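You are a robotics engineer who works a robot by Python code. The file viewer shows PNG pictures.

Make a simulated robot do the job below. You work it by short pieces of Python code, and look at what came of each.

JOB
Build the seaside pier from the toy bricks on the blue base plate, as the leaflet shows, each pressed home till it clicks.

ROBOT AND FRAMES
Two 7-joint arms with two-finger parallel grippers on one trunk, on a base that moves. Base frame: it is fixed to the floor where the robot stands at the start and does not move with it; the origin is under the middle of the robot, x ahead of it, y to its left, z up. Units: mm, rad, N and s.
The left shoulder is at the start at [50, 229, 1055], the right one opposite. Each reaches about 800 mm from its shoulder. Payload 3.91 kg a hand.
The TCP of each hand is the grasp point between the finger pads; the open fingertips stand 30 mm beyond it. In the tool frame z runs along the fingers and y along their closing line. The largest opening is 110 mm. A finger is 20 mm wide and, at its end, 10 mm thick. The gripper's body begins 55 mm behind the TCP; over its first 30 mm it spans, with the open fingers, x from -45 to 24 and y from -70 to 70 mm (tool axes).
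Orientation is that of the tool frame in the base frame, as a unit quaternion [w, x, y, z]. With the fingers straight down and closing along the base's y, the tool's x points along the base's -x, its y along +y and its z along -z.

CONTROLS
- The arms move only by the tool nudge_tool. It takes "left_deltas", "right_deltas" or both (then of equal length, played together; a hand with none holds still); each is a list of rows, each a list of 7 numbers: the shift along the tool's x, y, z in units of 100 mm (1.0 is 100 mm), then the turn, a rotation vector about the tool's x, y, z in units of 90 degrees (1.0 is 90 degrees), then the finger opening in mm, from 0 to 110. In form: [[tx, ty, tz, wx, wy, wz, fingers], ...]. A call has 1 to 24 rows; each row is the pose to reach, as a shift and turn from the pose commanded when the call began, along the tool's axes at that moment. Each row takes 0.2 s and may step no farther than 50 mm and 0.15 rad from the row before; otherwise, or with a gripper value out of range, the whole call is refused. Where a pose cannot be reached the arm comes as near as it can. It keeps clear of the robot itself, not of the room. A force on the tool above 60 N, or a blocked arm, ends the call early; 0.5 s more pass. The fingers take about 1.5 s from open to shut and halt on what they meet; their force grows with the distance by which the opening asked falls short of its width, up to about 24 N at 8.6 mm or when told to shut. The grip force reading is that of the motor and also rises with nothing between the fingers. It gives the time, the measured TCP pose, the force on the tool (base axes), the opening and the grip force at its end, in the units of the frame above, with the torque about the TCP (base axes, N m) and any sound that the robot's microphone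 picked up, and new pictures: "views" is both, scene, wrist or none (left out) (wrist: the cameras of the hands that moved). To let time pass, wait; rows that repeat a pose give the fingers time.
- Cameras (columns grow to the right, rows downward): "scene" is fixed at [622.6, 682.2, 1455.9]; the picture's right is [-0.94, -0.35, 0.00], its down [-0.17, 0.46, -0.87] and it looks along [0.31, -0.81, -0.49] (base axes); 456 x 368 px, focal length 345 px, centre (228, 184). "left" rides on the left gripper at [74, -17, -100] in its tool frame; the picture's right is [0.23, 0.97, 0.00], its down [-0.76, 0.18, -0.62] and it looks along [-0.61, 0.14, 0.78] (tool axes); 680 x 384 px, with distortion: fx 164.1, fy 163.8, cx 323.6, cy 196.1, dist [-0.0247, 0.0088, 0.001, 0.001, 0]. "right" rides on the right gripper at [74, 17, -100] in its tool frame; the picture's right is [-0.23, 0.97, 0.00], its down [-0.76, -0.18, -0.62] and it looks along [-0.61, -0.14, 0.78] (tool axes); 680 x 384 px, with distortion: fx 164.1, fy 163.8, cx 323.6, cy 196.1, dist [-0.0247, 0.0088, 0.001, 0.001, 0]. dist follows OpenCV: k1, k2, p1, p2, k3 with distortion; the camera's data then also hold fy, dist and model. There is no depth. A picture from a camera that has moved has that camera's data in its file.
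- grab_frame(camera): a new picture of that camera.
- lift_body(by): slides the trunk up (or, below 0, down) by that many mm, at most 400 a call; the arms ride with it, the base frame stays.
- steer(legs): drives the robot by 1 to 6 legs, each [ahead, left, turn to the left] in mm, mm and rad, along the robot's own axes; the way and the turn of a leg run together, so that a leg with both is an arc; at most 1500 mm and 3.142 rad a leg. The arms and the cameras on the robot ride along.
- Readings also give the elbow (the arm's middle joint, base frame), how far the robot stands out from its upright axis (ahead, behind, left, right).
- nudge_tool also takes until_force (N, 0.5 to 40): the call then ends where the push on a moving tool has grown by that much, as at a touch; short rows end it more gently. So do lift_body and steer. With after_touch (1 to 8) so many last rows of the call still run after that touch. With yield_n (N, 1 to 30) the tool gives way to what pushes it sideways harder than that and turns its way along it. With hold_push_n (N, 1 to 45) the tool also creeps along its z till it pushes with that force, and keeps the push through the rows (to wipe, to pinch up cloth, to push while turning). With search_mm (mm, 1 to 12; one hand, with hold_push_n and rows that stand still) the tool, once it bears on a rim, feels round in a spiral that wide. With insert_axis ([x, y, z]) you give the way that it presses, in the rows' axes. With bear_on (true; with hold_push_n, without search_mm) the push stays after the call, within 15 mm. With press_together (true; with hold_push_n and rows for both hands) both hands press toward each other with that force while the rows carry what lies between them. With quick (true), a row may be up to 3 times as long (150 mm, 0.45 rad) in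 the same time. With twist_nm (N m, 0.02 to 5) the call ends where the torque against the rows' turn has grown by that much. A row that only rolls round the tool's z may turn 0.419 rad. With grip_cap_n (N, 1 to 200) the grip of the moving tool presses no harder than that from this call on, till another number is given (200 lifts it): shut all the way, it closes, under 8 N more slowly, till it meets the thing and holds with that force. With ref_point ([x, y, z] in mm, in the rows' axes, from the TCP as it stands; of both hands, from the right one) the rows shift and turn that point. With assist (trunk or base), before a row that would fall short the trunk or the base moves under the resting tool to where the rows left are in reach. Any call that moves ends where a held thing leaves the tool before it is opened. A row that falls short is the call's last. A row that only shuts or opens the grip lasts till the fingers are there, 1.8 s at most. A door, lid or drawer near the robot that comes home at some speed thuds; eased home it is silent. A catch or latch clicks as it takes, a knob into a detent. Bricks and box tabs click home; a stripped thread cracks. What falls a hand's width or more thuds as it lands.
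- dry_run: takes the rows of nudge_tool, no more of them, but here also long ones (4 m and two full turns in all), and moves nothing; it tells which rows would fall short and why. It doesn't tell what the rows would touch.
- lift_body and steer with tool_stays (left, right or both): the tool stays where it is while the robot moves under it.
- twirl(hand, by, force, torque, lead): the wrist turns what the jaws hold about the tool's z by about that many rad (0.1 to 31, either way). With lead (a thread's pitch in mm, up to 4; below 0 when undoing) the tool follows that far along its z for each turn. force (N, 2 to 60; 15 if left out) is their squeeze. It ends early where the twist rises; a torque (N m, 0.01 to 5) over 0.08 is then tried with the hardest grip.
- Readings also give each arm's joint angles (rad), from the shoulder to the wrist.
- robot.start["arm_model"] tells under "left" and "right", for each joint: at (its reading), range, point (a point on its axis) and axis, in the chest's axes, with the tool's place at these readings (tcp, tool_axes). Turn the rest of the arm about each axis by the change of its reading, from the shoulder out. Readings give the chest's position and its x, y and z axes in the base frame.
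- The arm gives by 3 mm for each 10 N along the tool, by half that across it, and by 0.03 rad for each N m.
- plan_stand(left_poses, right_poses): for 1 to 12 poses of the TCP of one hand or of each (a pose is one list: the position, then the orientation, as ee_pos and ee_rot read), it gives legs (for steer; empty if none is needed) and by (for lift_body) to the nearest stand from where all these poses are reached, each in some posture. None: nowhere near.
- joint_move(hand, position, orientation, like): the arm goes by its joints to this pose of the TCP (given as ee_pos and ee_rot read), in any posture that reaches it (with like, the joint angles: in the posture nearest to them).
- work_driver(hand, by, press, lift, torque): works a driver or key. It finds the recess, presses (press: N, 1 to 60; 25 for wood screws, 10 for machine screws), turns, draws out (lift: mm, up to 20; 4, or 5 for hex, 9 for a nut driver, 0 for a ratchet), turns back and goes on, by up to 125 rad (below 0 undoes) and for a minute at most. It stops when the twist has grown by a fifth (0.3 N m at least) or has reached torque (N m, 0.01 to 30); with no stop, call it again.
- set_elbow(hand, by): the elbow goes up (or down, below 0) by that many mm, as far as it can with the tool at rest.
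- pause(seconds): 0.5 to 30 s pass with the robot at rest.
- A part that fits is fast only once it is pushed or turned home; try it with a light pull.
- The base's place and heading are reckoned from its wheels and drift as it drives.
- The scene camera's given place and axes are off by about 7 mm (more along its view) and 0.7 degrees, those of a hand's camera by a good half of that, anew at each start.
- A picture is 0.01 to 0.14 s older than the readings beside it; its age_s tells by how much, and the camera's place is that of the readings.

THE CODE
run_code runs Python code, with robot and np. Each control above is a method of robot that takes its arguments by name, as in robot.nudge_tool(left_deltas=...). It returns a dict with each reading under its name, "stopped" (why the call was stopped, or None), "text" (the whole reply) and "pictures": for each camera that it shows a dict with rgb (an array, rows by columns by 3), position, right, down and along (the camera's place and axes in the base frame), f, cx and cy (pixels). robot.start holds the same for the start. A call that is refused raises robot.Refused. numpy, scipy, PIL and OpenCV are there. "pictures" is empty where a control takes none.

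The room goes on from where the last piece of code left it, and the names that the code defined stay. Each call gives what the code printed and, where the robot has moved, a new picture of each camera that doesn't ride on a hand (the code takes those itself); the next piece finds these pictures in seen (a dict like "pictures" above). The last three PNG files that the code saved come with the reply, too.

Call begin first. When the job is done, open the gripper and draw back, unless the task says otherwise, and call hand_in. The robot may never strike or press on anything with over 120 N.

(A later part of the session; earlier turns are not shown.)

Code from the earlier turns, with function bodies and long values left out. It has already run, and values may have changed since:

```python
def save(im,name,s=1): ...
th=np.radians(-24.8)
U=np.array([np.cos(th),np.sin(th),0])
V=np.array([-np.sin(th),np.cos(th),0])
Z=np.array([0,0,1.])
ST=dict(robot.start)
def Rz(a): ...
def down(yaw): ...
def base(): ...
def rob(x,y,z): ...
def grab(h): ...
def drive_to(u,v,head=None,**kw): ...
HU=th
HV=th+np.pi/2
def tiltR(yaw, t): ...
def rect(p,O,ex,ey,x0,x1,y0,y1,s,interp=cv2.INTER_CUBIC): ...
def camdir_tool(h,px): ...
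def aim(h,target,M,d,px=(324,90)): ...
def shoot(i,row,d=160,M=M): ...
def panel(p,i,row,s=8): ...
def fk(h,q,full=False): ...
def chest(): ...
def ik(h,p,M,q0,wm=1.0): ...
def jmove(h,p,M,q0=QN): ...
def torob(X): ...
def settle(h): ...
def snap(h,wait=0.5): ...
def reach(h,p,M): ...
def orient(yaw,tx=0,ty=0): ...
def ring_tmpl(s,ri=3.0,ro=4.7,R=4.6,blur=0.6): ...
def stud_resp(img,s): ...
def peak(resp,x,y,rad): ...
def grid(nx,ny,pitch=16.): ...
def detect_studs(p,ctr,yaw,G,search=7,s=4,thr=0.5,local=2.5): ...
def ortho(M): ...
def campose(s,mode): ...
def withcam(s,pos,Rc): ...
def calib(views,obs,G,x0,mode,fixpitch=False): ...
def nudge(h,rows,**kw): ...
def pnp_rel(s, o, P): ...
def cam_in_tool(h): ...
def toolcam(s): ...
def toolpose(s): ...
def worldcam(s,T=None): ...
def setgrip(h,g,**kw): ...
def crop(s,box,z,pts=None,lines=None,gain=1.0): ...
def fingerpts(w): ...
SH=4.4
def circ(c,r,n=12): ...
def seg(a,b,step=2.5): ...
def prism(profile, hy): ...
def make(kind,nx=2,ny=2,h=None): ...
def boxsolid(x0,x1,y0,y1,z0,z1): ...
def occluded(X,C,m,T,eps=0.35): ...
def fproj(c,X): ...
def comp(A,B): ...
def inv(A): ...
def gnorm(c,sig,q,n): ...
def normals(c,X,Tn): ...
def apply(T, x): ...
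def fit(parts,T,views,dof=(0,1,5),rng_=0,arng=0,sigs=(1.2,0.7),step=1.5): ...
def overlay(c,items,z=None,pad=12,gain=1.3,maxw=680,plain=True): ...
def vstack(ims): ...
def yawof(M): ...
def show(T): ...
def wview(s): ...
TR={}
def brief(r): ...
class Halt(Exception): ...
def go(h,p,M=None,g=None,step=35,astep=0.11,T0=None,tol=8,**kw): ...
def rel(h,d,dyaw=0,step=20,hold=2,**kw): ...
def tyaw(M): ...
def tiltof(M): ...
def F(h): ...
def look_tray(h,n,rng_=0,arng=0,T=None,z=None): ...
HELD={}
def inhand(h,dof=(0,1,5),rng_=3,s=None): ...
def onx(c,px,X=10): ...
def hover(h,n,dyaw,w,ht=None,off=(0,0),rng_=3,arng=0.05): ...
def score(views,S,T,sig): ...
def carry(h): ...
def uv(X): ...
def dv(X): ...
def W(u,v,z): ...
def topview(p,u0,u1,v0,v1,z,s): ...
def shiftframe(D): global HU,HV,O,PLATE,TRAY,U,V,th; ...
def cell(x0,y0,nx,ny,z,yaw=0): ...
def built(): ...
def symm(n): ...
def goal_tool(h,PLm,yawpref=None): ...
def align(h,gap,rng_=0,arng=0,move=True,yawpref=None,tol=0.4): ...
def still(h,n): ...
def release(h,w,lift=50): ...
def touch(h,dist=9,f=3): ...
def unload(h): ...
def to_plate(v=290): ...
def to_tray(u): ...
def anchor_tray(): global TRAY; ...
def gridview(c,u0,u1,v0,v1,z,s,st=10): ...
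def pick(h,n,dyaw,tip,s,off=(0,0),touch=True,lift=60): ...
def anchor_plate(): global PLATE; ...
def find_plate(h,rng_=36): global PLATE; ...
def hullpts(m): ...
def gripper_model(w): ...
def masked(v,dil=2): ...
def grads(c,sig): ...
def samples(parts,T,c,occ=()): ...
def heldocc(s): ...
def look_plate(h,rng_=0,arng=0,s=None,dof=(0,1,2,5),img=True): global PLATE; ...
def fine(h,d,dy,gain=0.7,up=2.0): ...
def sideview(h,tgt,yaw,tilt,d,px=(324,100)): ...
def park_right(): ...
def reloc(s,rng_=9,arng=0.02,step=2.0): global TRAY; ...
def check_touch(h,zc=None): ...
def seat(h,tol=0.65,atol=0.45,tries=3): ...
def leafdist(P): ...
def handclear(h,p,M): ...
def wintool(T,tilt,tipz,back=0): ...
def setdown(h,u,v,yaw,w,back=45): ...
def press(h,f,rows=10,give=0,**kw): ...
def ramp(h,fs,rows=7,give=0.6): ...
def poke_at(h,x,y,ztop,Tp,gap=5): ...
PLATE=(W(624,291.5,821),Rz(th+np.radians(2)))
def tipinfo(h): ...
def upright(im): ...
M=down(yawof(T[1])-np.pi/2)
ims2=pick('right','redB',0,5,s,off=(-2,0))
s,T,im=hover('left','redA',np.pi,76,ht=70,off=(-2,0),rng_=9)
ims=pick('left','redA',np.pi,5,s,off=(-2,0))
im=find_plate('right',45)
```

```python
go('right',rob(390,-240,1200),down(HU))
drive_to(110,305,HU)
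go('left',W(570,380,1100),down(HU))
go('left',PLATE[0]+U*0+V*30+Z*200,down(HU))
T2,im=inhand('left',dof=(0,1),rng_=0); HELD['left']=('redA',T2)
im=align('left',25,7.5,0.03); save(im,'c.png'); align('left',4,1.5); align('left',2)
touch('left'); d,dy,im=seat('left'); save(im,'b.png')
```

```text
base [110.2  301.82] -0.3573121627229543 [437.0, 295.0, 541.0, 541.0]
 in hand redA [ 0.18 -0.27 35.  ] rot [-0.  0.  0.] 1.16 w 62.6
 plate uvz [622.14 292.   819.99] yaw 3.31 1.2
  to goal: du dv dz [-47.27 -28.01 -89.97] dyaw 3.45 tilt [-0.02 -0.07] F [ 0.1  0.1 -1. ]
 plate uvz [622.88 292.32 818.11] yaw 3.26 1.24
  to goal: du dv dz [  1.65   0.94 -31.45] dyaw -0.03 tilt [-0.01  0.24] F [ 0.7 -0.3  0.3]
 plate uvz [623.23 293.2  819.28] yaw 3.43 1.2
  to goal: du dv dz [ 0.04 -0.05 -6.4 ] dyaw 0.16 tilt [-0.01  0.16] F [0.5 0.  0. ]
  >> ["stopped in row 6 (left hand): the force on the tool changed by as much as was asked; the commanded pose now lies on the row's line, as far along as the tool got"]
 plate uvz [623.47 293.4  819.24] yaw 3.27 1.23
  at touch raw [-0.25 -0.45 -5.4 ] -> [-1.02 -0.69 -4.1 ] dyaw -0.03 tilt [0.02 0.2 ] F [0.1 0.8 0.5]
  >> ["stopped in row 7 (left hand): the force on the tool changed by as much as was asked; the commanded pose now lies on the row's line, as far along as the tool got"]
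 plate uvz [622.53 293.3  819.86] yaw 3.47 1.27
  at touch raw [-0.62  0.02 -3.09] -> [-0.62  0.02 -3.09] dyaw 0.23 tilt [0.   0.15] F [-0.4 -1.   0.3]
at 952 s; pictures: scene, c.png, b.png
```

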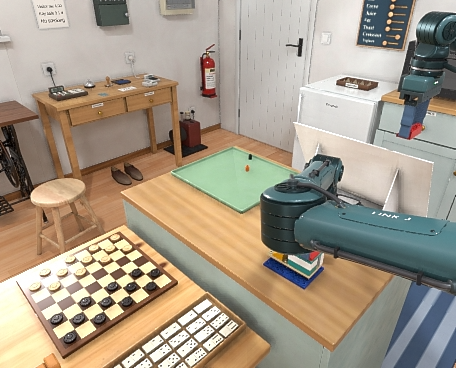

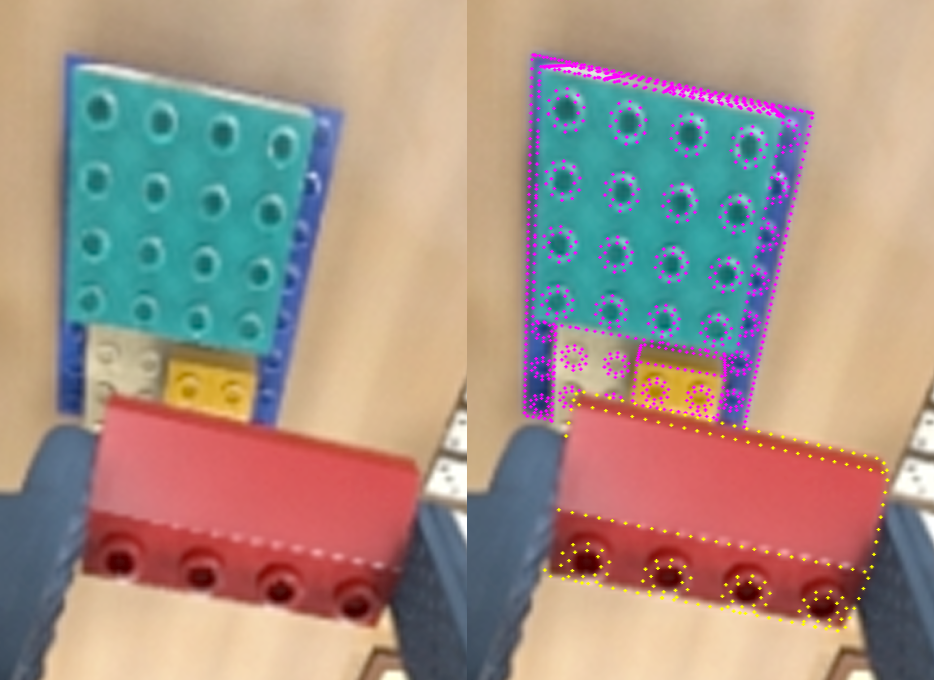

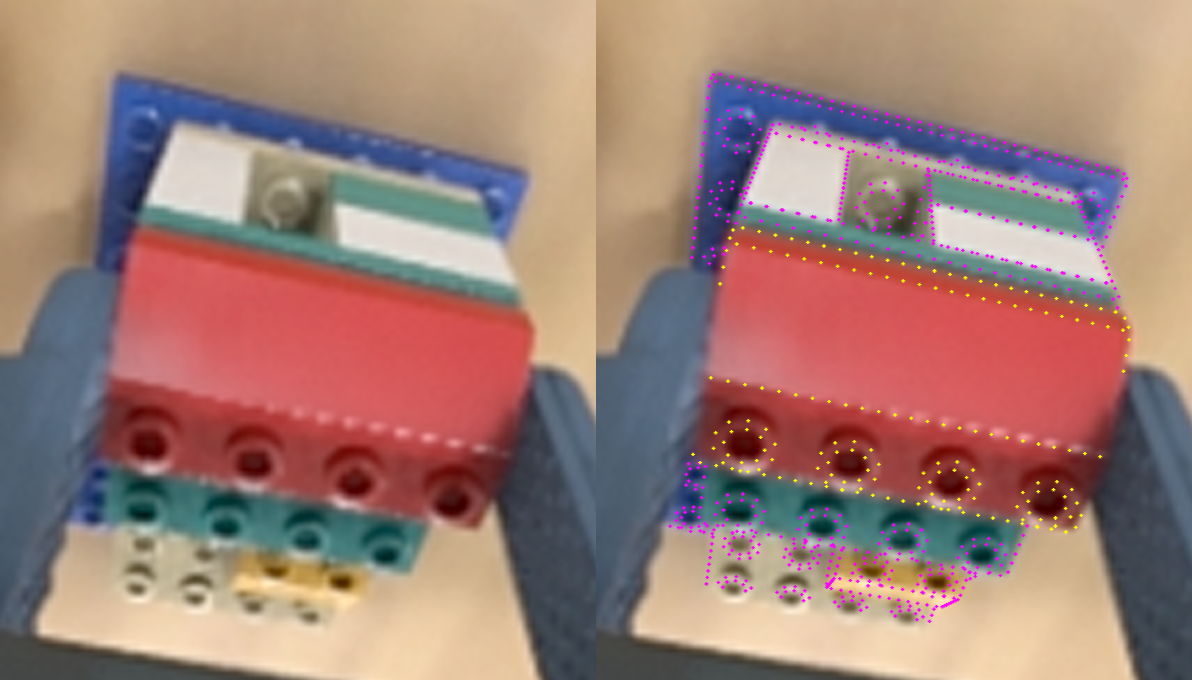

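```python
ck,im=ramp('left',(18,29,33),rows=9); save(im,'a.png'); print(ck)
```

```text
pressed 18 dz -0.9 F [-2.03  2.28 18.2 ] tq [ 0.04  0.06 -0.01] w 62.6
 plate uvz [622.82 292.87 818.85] yaw 3.68 1.21
  at touch raw [-0.36  0.19 -2.9 ] -> [-0.36  0.19 -2.9 ] dyaw 0.35 tilt [0.24 0.14] F [-1.6  2.6 18.2]
  >> ['heard: click']
  pressed 29 dz -2.4 F [-3.37  2.96 28.1 ] tq [ 0.32  0.15 -0.02] w 62.6
 plate uvz [621.48 293.1  819.48] yaw 3.58 1.17
  at touch raw [-0.47 -0.01  0.09] -> [-0.47 -0.01  0.09] dyaw 0.21 tilt [0.24 0.1 ] F [-2.8  3.5 28.1]
True
at 956 s; pictures: scene, a.png
```

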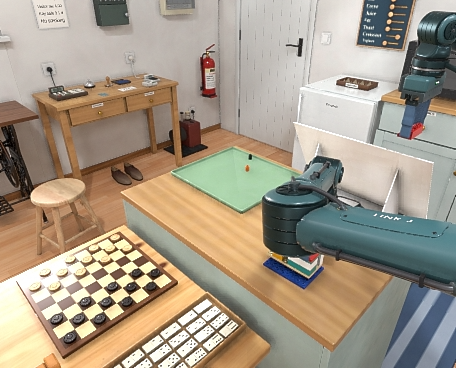

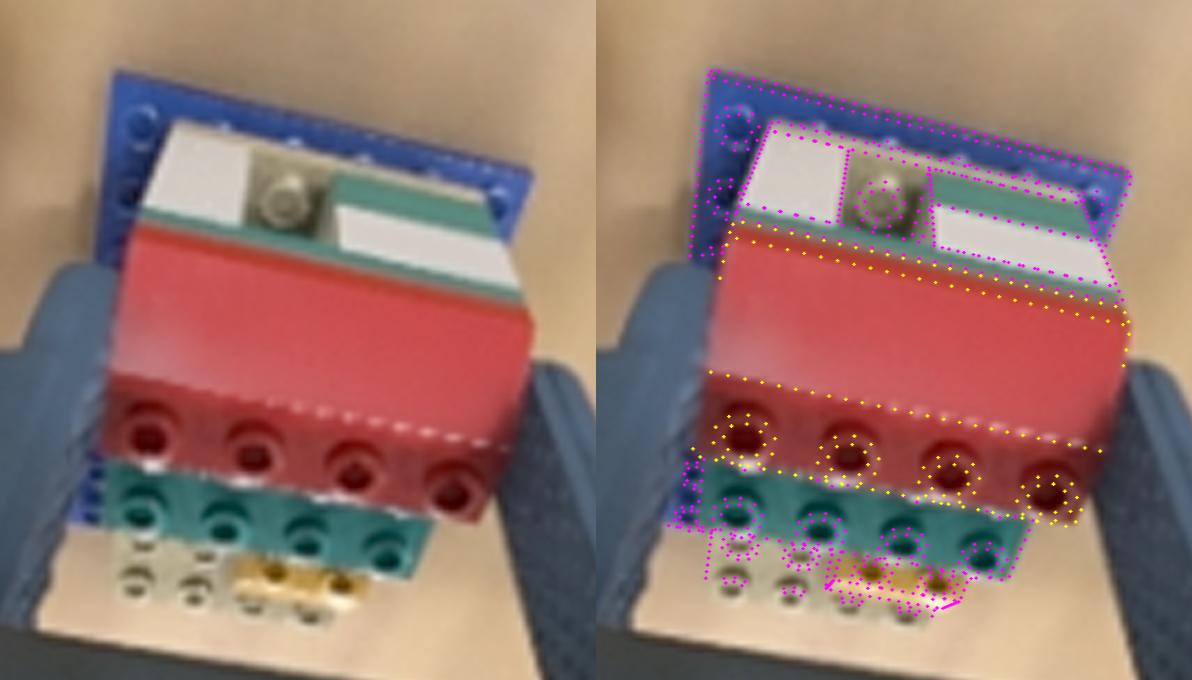

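```python
unload('left'); release('left',76,lift=50)
go('left',W(570,380,1100),down(HU)); carry('left')
go('right',W(570,220,1100),down(HU))
go('right',PLATE[0]+U*20-V*20+Z*200,down(HU))
T2,im=inhand('right',dof=(0,1),rng_=0); HELD['right']=('redB',T2)
def align_off(h,gap,off,rng_=0,arng=0):
    s,Tp,im=look_plate(h,rng_,arng); Tg=goal_tool(h,PLATE); d=Tg[0]-Tp[0]; dy=(tyaw(Tg[1])-tyaw(Tp[1])+np.pi)%(2*np.pi)-np.pi
    print('  to goal',dv(d),'dyaw %.2f'%np.degrees(dy),'tilt',tiltof(Tp[1]),'F',F(h))
    go(h,Tg[0]+Z*(SH+gap)+PLATE[1]@np.array([*off,0.]),Tg[1],T0=Tp,step=8); return im
im=align_off('right',32,(5,0),6,0.04); save(im,'a.png')
align_off('right',24,(4,0),1.5); align_off('right',4,(3.5,0)); align_off('right',3,(1.2,0))
im=align('right',0,move=False); save(im,'b.png')
```

```text
unloaded [ 1.  -1.3  3.6]
 in hand redB [-2.41  0.21 34.4 ] rot [180.   0.   0.] 0.92 w 62.4
 plate uvz [622.18 293.15 819.18] yaw 3.54 0.93
  to goal [-37.45  15.51 -85.78] dyaw 3.60 tilt [0.11 0.2 ] F [-0.5 -0.2 -0.1]
 plate uvz [622.28 294.15 821.63] yaw 3.86 1.02
  to goal [ -3.77   0.85 -37.25] dyaw 0.00 tilt [ 0.02 -0.09] F [-0.9  0.  -0.3]
 plate uvz [621.86 293.88 820.24] yaw 3.80 1.01
  to goal [ -4.96  -0.96 -29.79] dyaw -0.00 tilt [ 0.05 -0.14] F [-0.3 -0.4 -0.9]
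 plate uvz [622.68 292.71 819.83] yaw 3.80 1.08
  to goal [-3.78  0.94 -8.47] dyaw -0.08 tilt [-0.29  0.26] F [ 0.7 -0.3 -0.9]
 plate uvz [623.12 293.25 819.46] yaw 3.49 1.13
  to goal: du dv dz [-1.01 -0.1  -7.44] dyaw -0.32 tilt [ 0.06 -0.11] F [-0.1  0.2 -0.2]
at 973 s; pictures: scene, a.png, b.png
```

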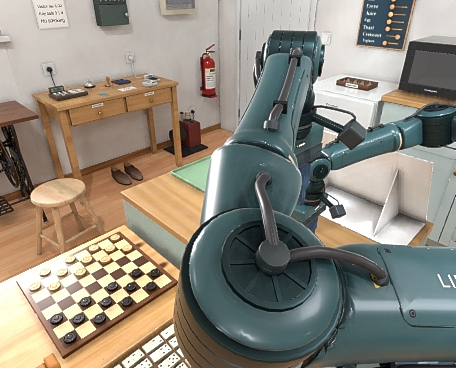

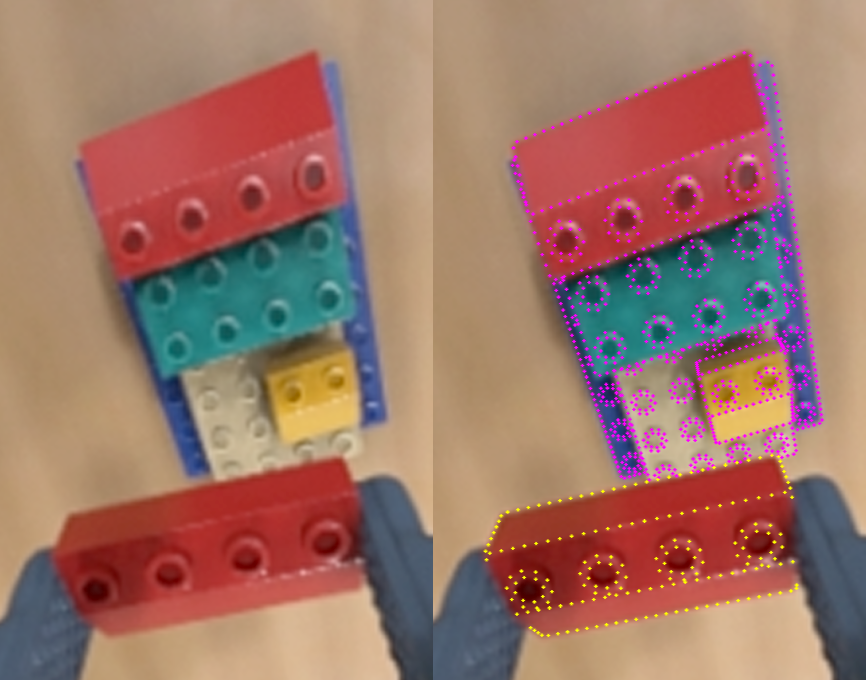

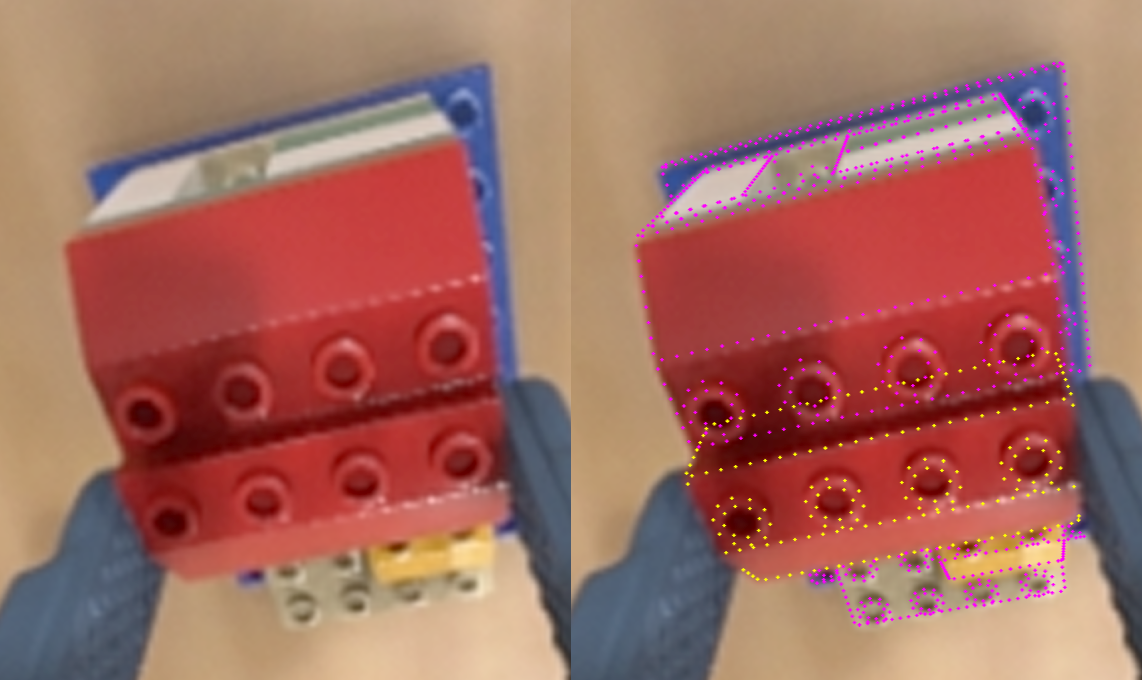

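```python
rel('right',-U*0.8)
touch('right'); d,dy,im=seat('right'); save(im,'b.png')
```

```text
>> ["stopped in row 5 (right hand): the force on the tool changed by as much as was asked; the commanded pose now lies on the row's line, as far along as the tool got"]
 plate uvz [621.85 292.96 820.27] yaw 3.87 1.07
  at touch raw [-0.39 -0.56 -4.42] -> [-0.59 -0.53 -4.1 ] dyaw 0.04 tilt [0.15 0.02] F [-0.1 -0.2  0.8]
  >> ["stopped in row 5 (right hand): the force on the tool changed by as much as was asked; the commanded pose now lies on the row's line, as far along as the tool got"]
 plate uvz [622.08 292.92 820.44] yaw 3.86 1.12
  at touch raw [-0.58 -0.63 -4.23] -> [-0.58 -0.63 -4.23] dyaw 0.02 tilt [ 0.15 -0.05] F [0.  0.1 0.2]
  >> ["stopped in row 5 (right hand): the force on the tool changed by as much as was asked; the commanded pose now lies on the row's line, as far along as the tool got"]
 plate uvz [622.57 292.3  820.81] yaw 3.89 1.05
  at touch raw [-0.56 -0.66 -4.28] -> [-0.56 -0.66 -4.28] dyaw 0.05 tilt [ 0.16 -0.09] F [1.2 0.8 0.5]
  >> ["stopped in row 5 (right hand): the force on the tool changed by as much as was asked; the commanded pose now lies on the row's line, as far along as the tool got"]
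 plate uvz [622.87 291.02 819.46] yaw 3.85 1.16
  at touch raw [-0.78 -0.45 -4.52] -> [-0.78 -0.45 -4.52] dyaw 0.01 tilt [-0.25  0.32] F [ 0.3  0.  -0.4]
at 987 s; pictures: scene, b.png
```

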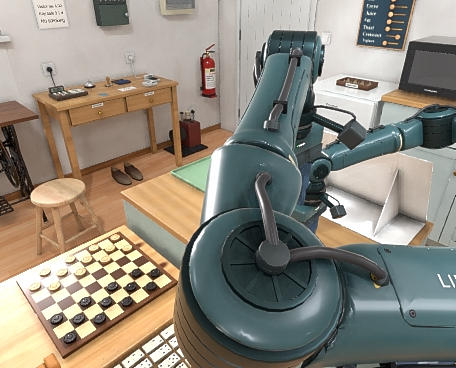

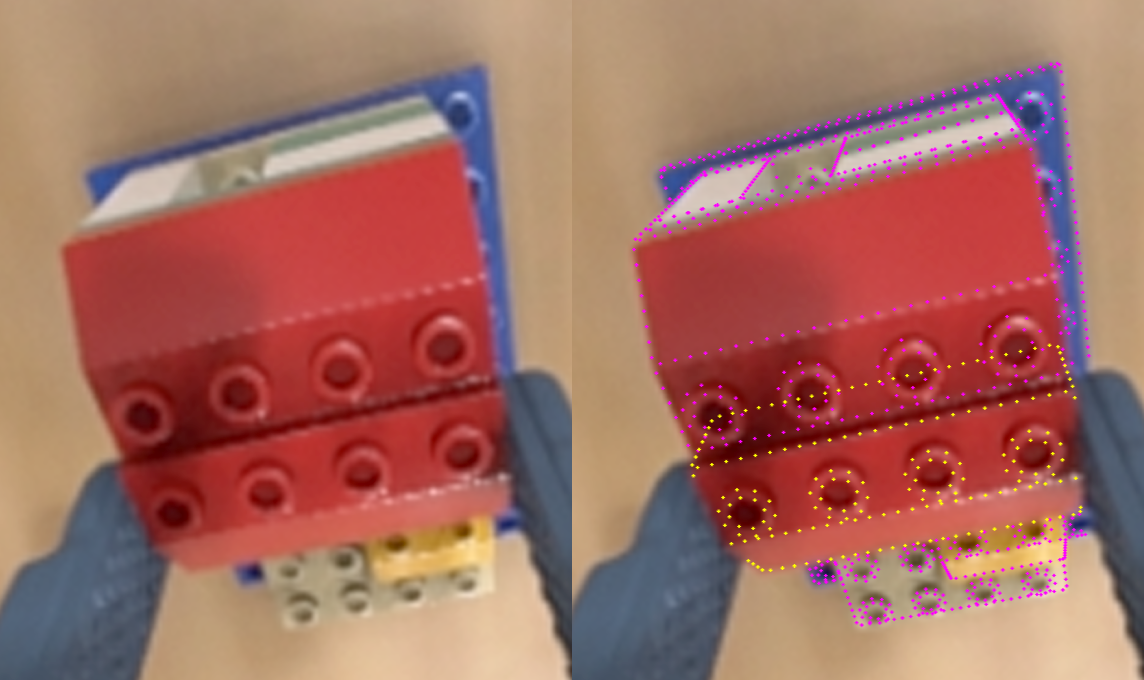

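```python
ck,im=ramp('right',(10,18,29),rows=9); save(im,'a.png'); print(ck)
```

```text
pressed 10 dz -0.3 F [-0.3  -0.05  8.5 ] tq [-0.09  0.04 -0.01] w 62.4
 plate uvz [622.92 290.64 818.76] yaw 3.73 1.1
  at touch raw [-0.85 -0.54 -4.32] -> [-0.85 -0.54 -4.32] dyaw -0.11 tilt [-0.17  0.28] F [-0.3  0.   8.5]
  pressed 18 dz 1.0 F [-1.41 -2.38 16.2 ] tq [-0.13  0.04 -0.01] w 62.4
 plate uvz [622.32 291.66 819.98] yaw 3.74 1.15
  at touch raw [-0.79 -0.55 -4.02] -> [-0.79 -0.55 -4.02] dyaw -0.12 tilt [-0.06  0.32] F [-1.8 -2.1 16.2]
  >> ['heard: click']
  pressed 29 dz -3.4 F [-2.77 -2.73 28.6 ] tq [-0.26  0.15  0.03] w 62.4
 plate uvz [623.74 291.97 819.78] yaw 3.85 1.13
  at touch raw [-0.72 -0.56 -0.75] -> [-0.72 -0.56 -0.75] dyaw 0.05 tilt [0.01 0.12] F [-3.2 -2.2 28.6]
True
at 993 s; pictures: scene, a.png
```

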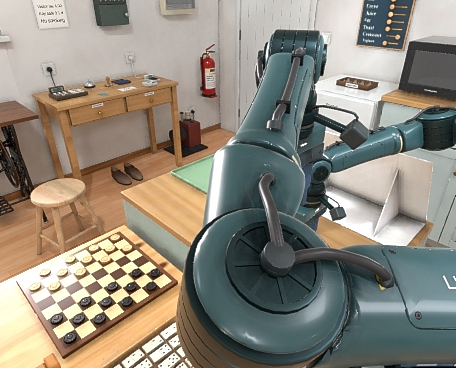

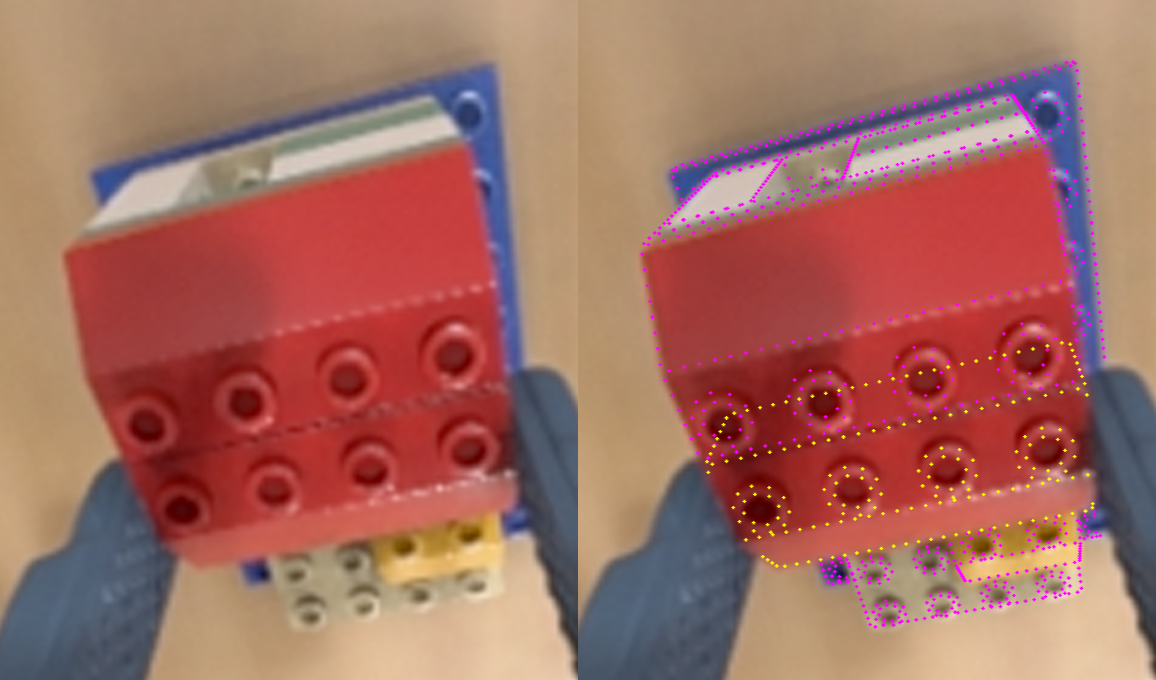

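```python
unload('right'); release('right',76,lift=50)
go('right',PLATE[0]+U*30+Z*210,down(HU))
s,Tp,im=look_plate('right',4,0.03); save(im,'a.png'); PLATE_TAB=(np.r_[uv(PLATE[0])[:2],821.4],yawof(PLATE[1])-th)
park_right()
to_tray(1000)
setgrip('right',110)
go('right',W(1100,-60,1050),down(HV))
s=snap('right'); im=reloc(s,42,0.05,step=3); save(im,'b.png'); save(s['rgb'],'c.png',2)
```

```text
unloaded [0.  1.2 2. ]
 plate uvz [621.61 284.02 819.36] yaw 5.19 0.99
base [ 57.63 302.74] -0.1854248241837072 [438.0, 295.0, 543.0, 546.0]
base [  56.89 -620.71] 87.305230492293 [437.0, 295.0, 543.0, 546.0]
base [1005.11 -612.18] 91.8315970738265 [437.0, 295.0, 542.0, 546.0]
base [1001.67 -537.93] 89.88354057038171 [437.0, 295.0, 543.0, 545.0]
 reloc [13.47 -3.98  0.  ] 0.16 1.13
 base now [ 986.52 -533.42] 89.7
at 1031 s; pictures: scene, a.png, b.png, c.png
```

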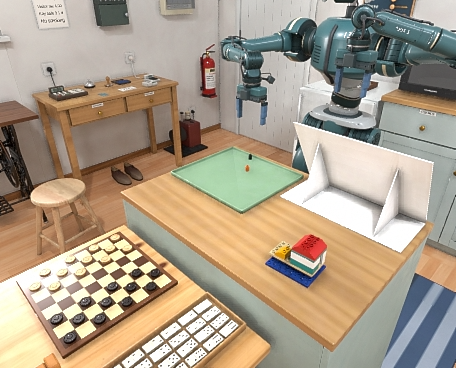

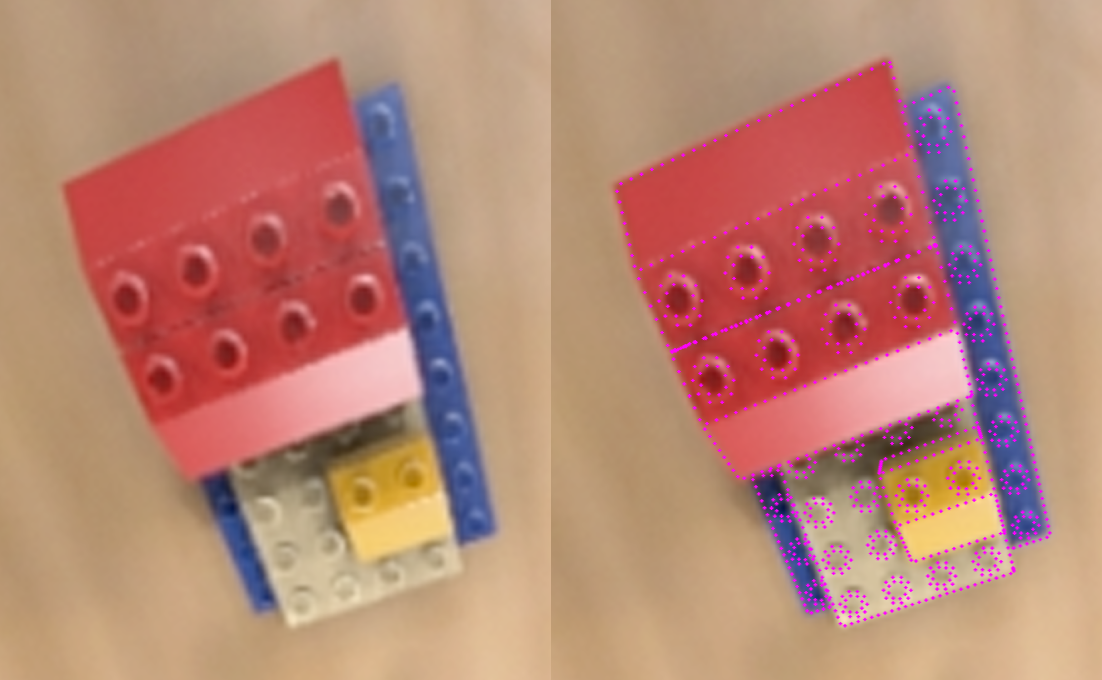

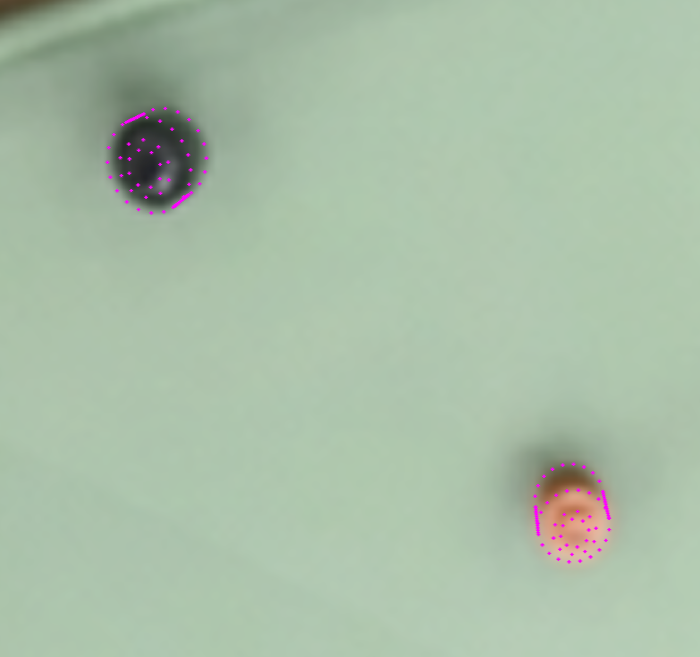

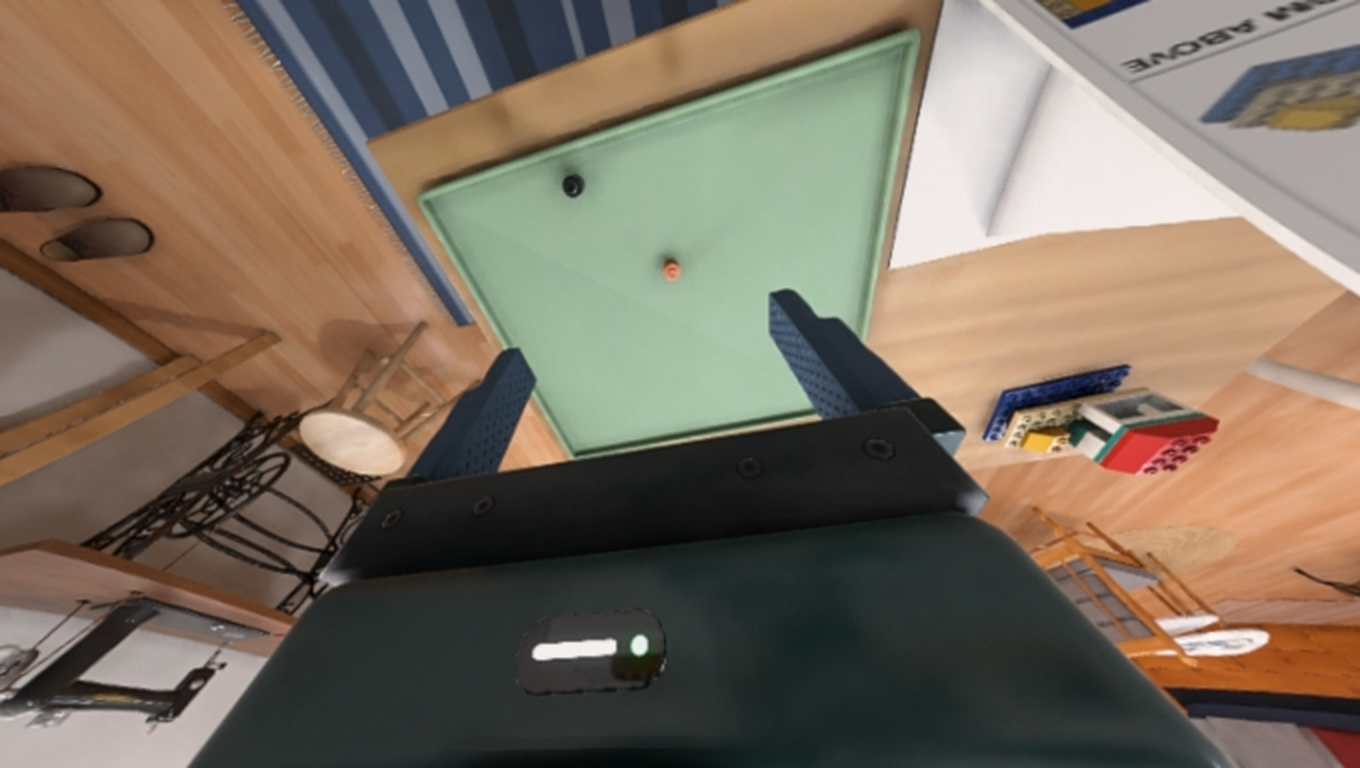

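```python
for k in('black','orange'): TR[k]=(TR[k][0],Rz(th))
s,T,im=hover('right','black',np.pi/2,30,ht=55,rng_=4.5)
ims=pick('right','black',np.pi/2,7.5,s)
carry('right')
drive_to(1270,-520,HV)
go('left',W(1070,-40,1080),down(HV))
s,T,im=hover('left','orange',np.pi/2,30,ht=70,rng_=12)
ims2=pick('left','orange',np.pi/2,6,s)
save(vstack([ims[2],ims2[1],ims2[2]]),'a.png')
```

```text
see black uvz [1131.47 -107.07  825.7 ] yaw 0.00 1.24
 see black uvz [1131.75 -107.    825.7 ] yaw 0.00 1.18
  corr [ 1.8  -0.31  0.  ] [0.07 0.01]
 see black uvz [1131.71 -107.36  825.7 ] yaw 0.00 1.05
  corr [-0.54  0.29  0.  ] [ 0.13 -0.07]
  >> ["stopped in row 6 (right hand): the force on the tool changed by as much as was asked; the commanded pose now lies on the row's line, as far along as the tool got"]
  floor at 824.685229900027 [ 0.  -0.9  0.4]
  grip 14.0 23.8 [ 0.5  0.5 -1. ] tilt [0.16 0.01]
 in hand black [-1.26  0.41 37.5 ] rot [-90.   0.   0.] 0.95 w 14.0
base [1264.3  -523.18] 89.89157489612718 [437.0, 295.0, 543.0, 546.0]
 see orange uvz [1064.81  -22.49  825.7 ] yaw 0.00 1.44
 see orange uvz [1064.55  -22.88  825.7 ] yaw 0.00 1.43
  corr [-0.72 -0.8   0.  ] [ 0.3  -0.08]
 see orange uvz [1065.64  -23.23  825.7 ] yaw 0.00 1.12
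  corr [-0.06 -0.43  0.  ] [-0.4  -0.07]
  >> ["stopped in row 8 (left hand): the force on the tool changed by as much as was asked; the commanded pose now lies on the row's line, as far along as the tool got"]
  floor at 825.802545450589 [-0.6 -0.1  0.1]
  grip 14.5 24.3 [1.5 0.3 0.2] tilt [ 0.41 -0.05]
 in hand orange [-0.88 -0.58 36.  ] rot [-90.   0.   0.] 1.13 w 14.5
at 1060 s; pictures: scene, a.png
```

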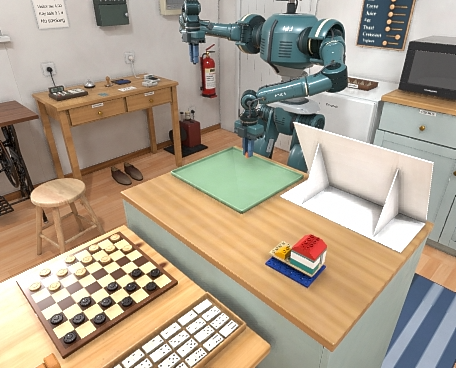

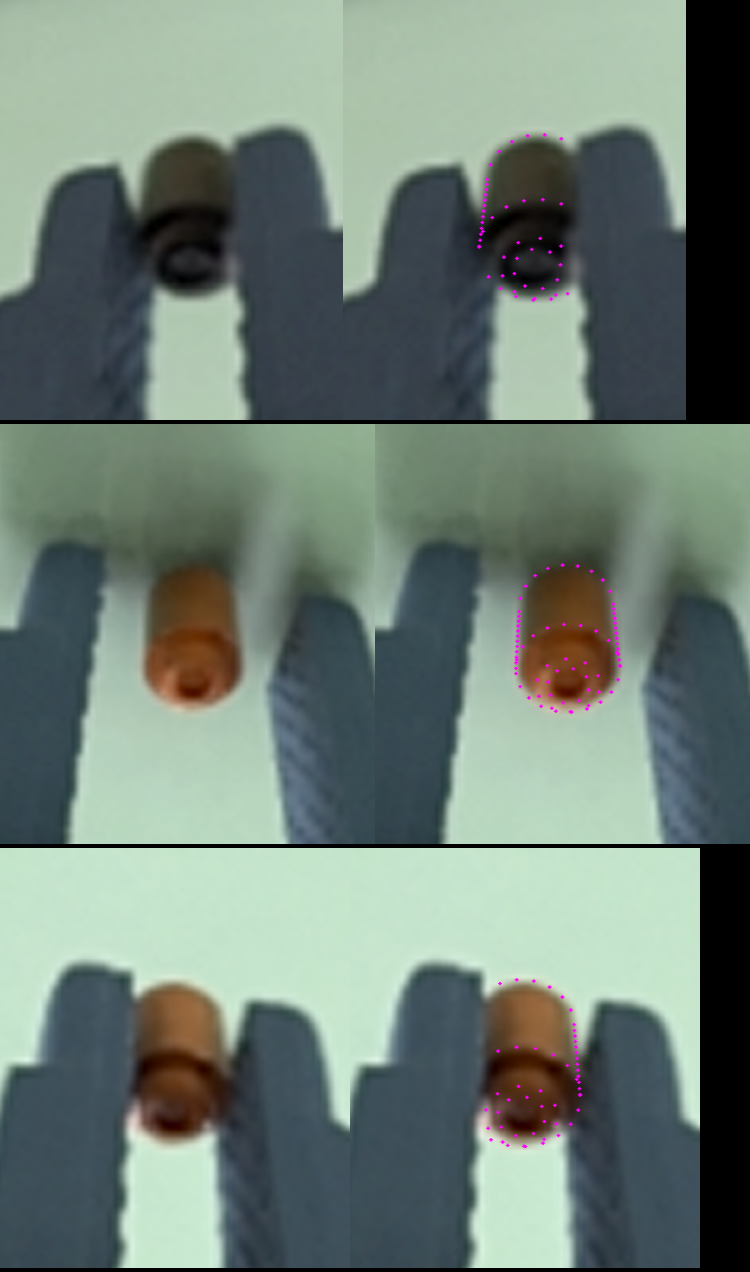

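```python
for h in('left','right'):
    n,Th=HELD[h]; HELD[h]=(n,(np.array([Th[0][0],0,Th[0][2]]),Th[1]))
carry('left')
to_plate(290)
go('right',W(570,210,1160),down(HU))
im=find_plate('right',45); save(im,'a.png')
drive_to(110,305,HU)
go('right',PLATE[0]+U*56-V*24+Z*190,down(HU+np.pi/2))
T2,im=inhand('right',dof=(0,),rng_=0); HELD['right']=('black',T2)
im=align('right',35,7.5,0.03); save(im,'c.png'); align('right',6,1.5); align('right',2)
touch('right',f=1.5); d,dy,im=check_touch('right'); save(im,'b.png'); print(uv(ST['right_elbow']))
```

```text
base [1269.1  -614.01] 90.06346223466643 [436.0, 295.0, 546.0, 546.0]
base [  58.03 -611.02] -0.34927783697747516 [435.0, 295.0, 545.0, 547.0]
base [ 61.03 294.8 ] 0.7966377532841707 [435.0, 295.0, 546.0, 546.0]
 found [-32.52   1.56   0.  ] 2.42 1.02
 base now [ 94.4 315.6] -1.6
base [117.05 302.94] -0.18736749907830264 [550.0, 295.0, 546.0, 399.0]
 in hand black [-1.26  0.41 37.5 ] rot [-90.   0.   0.] 0.98 w 14.0
 plate uvz [622.44 287.51 820.33] yaw 5.43 1.06
  to goal: du dv dz [   3.95    6.07 -121.98] dyaw 5.38 tilt [0.1  0.07] F [-0.3 -1.2  0.2]
 plate uvz [620.18 287.39 821.08] yaw 5.70 0.94
  to goal: du dv dz [ -0.9   -0.51 -38.49] dyaw 0.32 tilt [-0.13 -0.06] F [-0.9  0.6  0.1]
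 plate uvz [620.72 287.62 821.82] yaw 5.13 0.87
  to goal: du dv dz [ -0.74  -0.08 -10.51] dyaw -0.47 tilt [ 0.06 -0.06] F [-0.6 -0.1  0.1]
  >> ["stopped in row 6 (right hand): the force on the tool changed by as much as was asked; the commanded pose now lies on the row's line, as far along as the tool got"]
 plate uvz [621.8  287.12 821.41] yaw 5.09 0.88
  at touch raw [-0.11  0.1  -3.  ] -> [-0.11  0.1  -3.  ] dyaw -0.03 tilt [0.1  0.05] F [0.2 0.5 0.2]
[ 459.43   83.1  1167.5 ]
at 1102 s; pictures: scene, a.png, c.png, b.png
```

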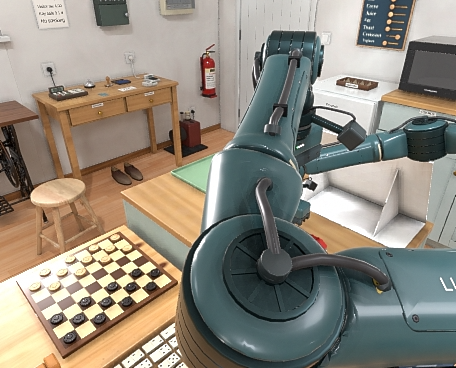

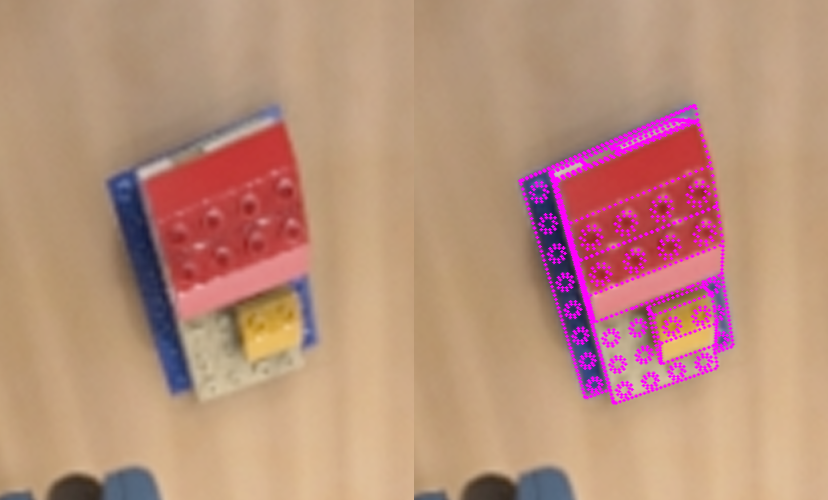

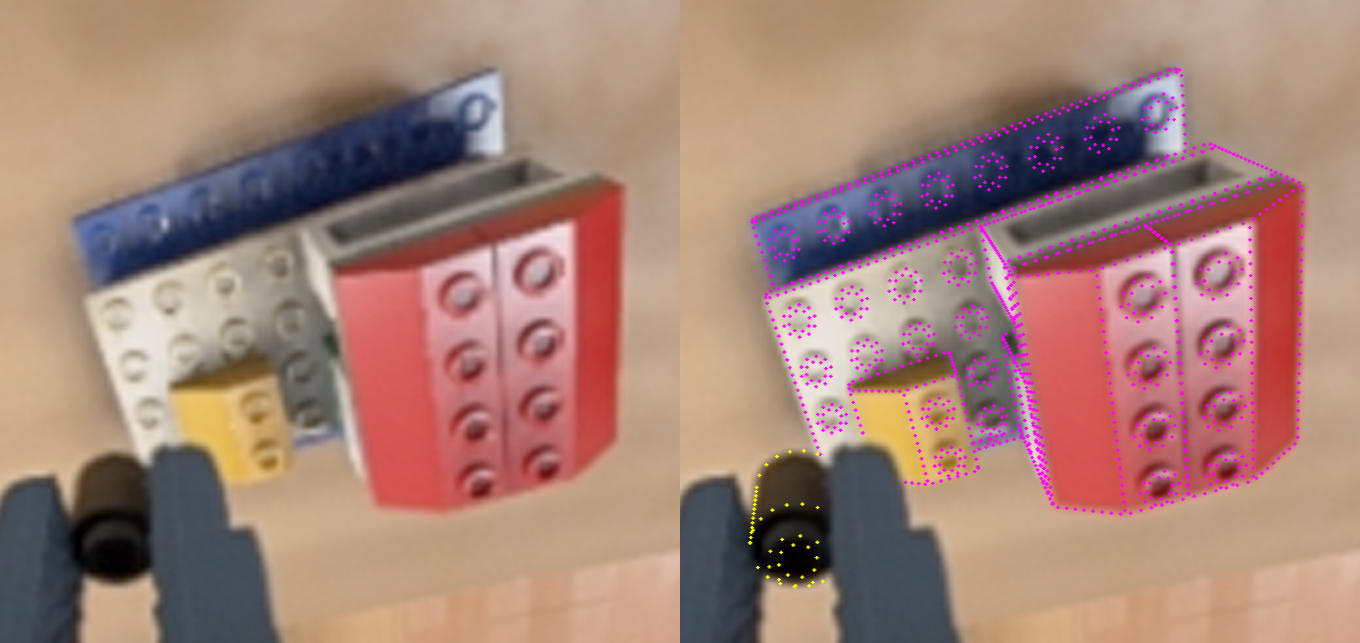

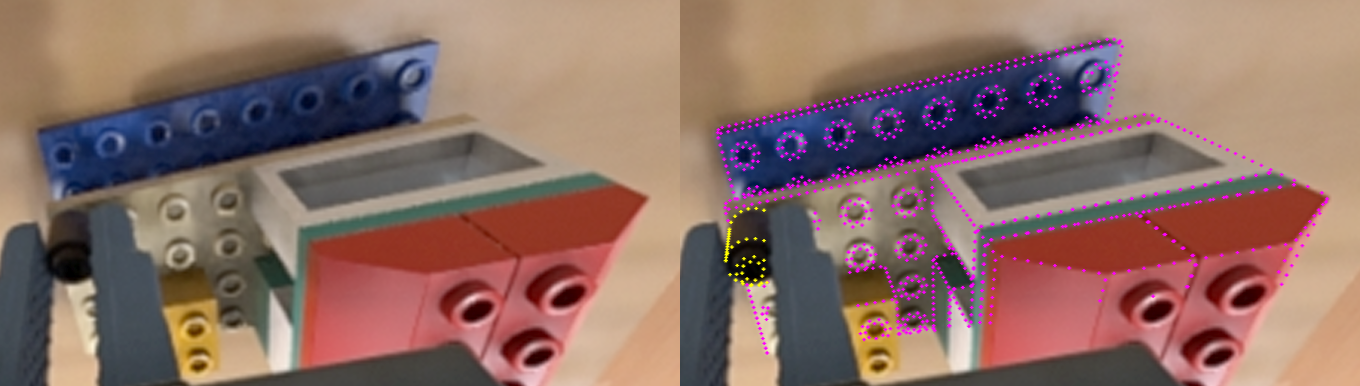

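```python
ck,im=ramp('right',(5,7),rows=10); save(im,'a.png'); print(ck)
```

```text
pressed 5 dz 0.0 F [-0.62 -0.69  4.  ] tq [-0.02  0.04  0.  ] w 14.0
 plate uvz [621.79 287.19 821.34] yaw 5.10 0.9
  at touch raw [-0.19 -0.03 -3.02] -> [-0.19 -0.03 -3.02] dyaw -0.03 tilt [0.1  0.05] F [-0.7 -0.6  4. ]
  pressed 7 dz 0.0 F [-0.32  0.16  5.6 ] tq [0.01 0.04 0.01] w 14.0
 plate uvz [621.64 287.27 821.29] yaw 5.21 0.85
  at touch raw [-0.23  0.17 -3.09] -> [-0.23  0.17 -3.09] dyaw 0.07 tilt [0.2  0.14] F [-0.3  0.2  5.6]
False
at 1106 s; pictures: scene, a.png
```

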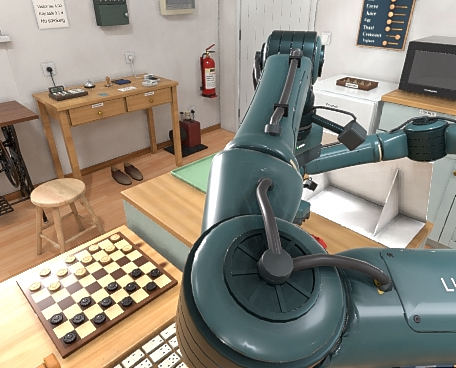

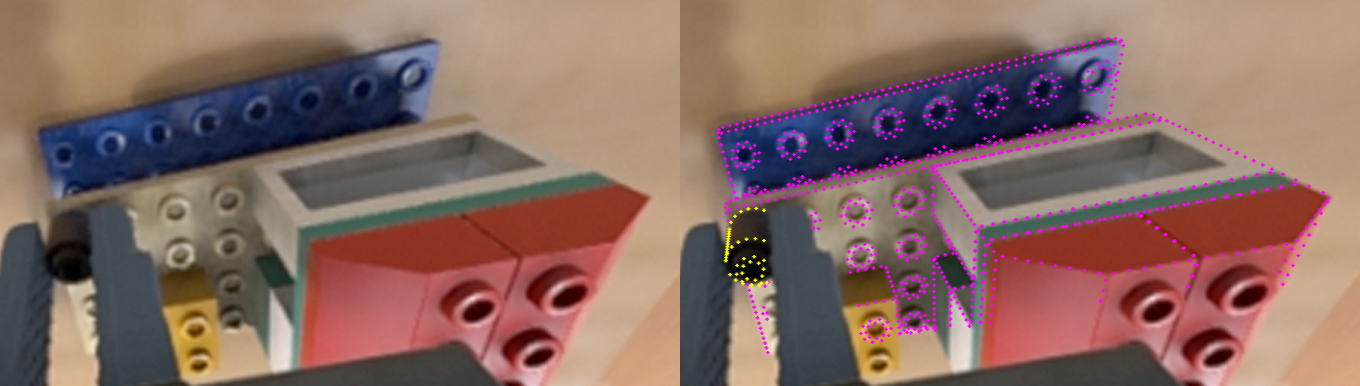

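```python
unload('right')
n,Th=HELD['right']; HELD['right']=(n,(np.array([Th[0][0],0.1,Th[0][2]]),Th[1]))
d,dy,im=check_touch('right',4.4)
fine('right',d,0,gain=1.0,up=2.5); d,dy,im=check_touch('right')
s=snap('right',0); save(crop(s,(290,130,360,200),10,gain=1.6),'a.png')
```

```text
unloaded [-0.1  1.2  2.2]
 plate uvz [620.32 287.28 821.35] yaw 4.97 0.86
  at touch raw [ 0.16  0.08 -2.89] -> [ 0.32  0.97 -4.4 ] dyaw -0.14 tilt [0.1  0.07] F [-0.1  1.2  2.2]
  >> ["stopped in row 6 (right hand): the force on the tool changed by as much as was asked; the commanded pose now lies on the row's line, as far along as the tool got"]
 plate uvz [621.59 286.83 821.44] yaw 5.30 0.92
  at touch raw [ 0.23  0.14 -3.08] -> [ 0.23  0.14 -3.08] dyaw 0.16 tilt [ 0.02 -0.02] F [ 1.  -0.3 -0.4]
at 1112 s; pictures: scene, a.png
```

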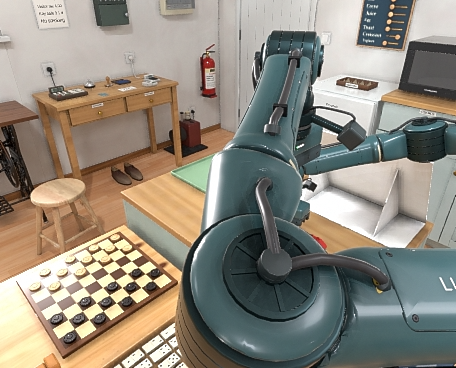

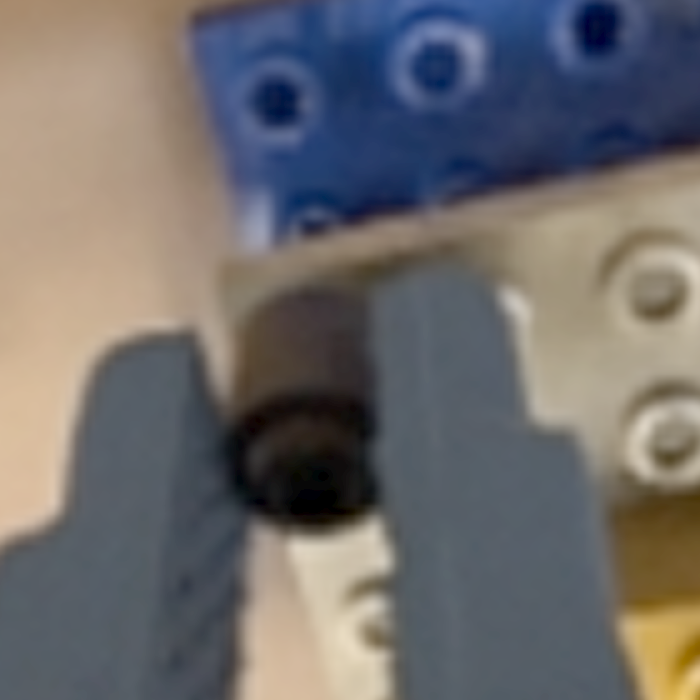

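```python
ck,im=ramp('right',(5,7,9),rows=10); print(ck)
s=snap('right',0); save(crop(s,(290,130,360,200),10,gain=1.6),'a.png')
```

```text
>> ['heard: click']
  pressed 5 dz -2.9 F [-1.34 -0.58  4.3 ] tq [-0.05  0.07  0.03] w 14.0
 plate uvz [621.89 286.93 820.36] yaw 5.29 0.91
  at touch raw [ 0.27  0.05 -1.14] -> [ 0.27  0.05 -1.14] dyaw 0.16 tilt [ 0.08 -0.04] F [-1.4 -0.4  4.3]
True
at 1114 s; pictures: scene, a.png
```

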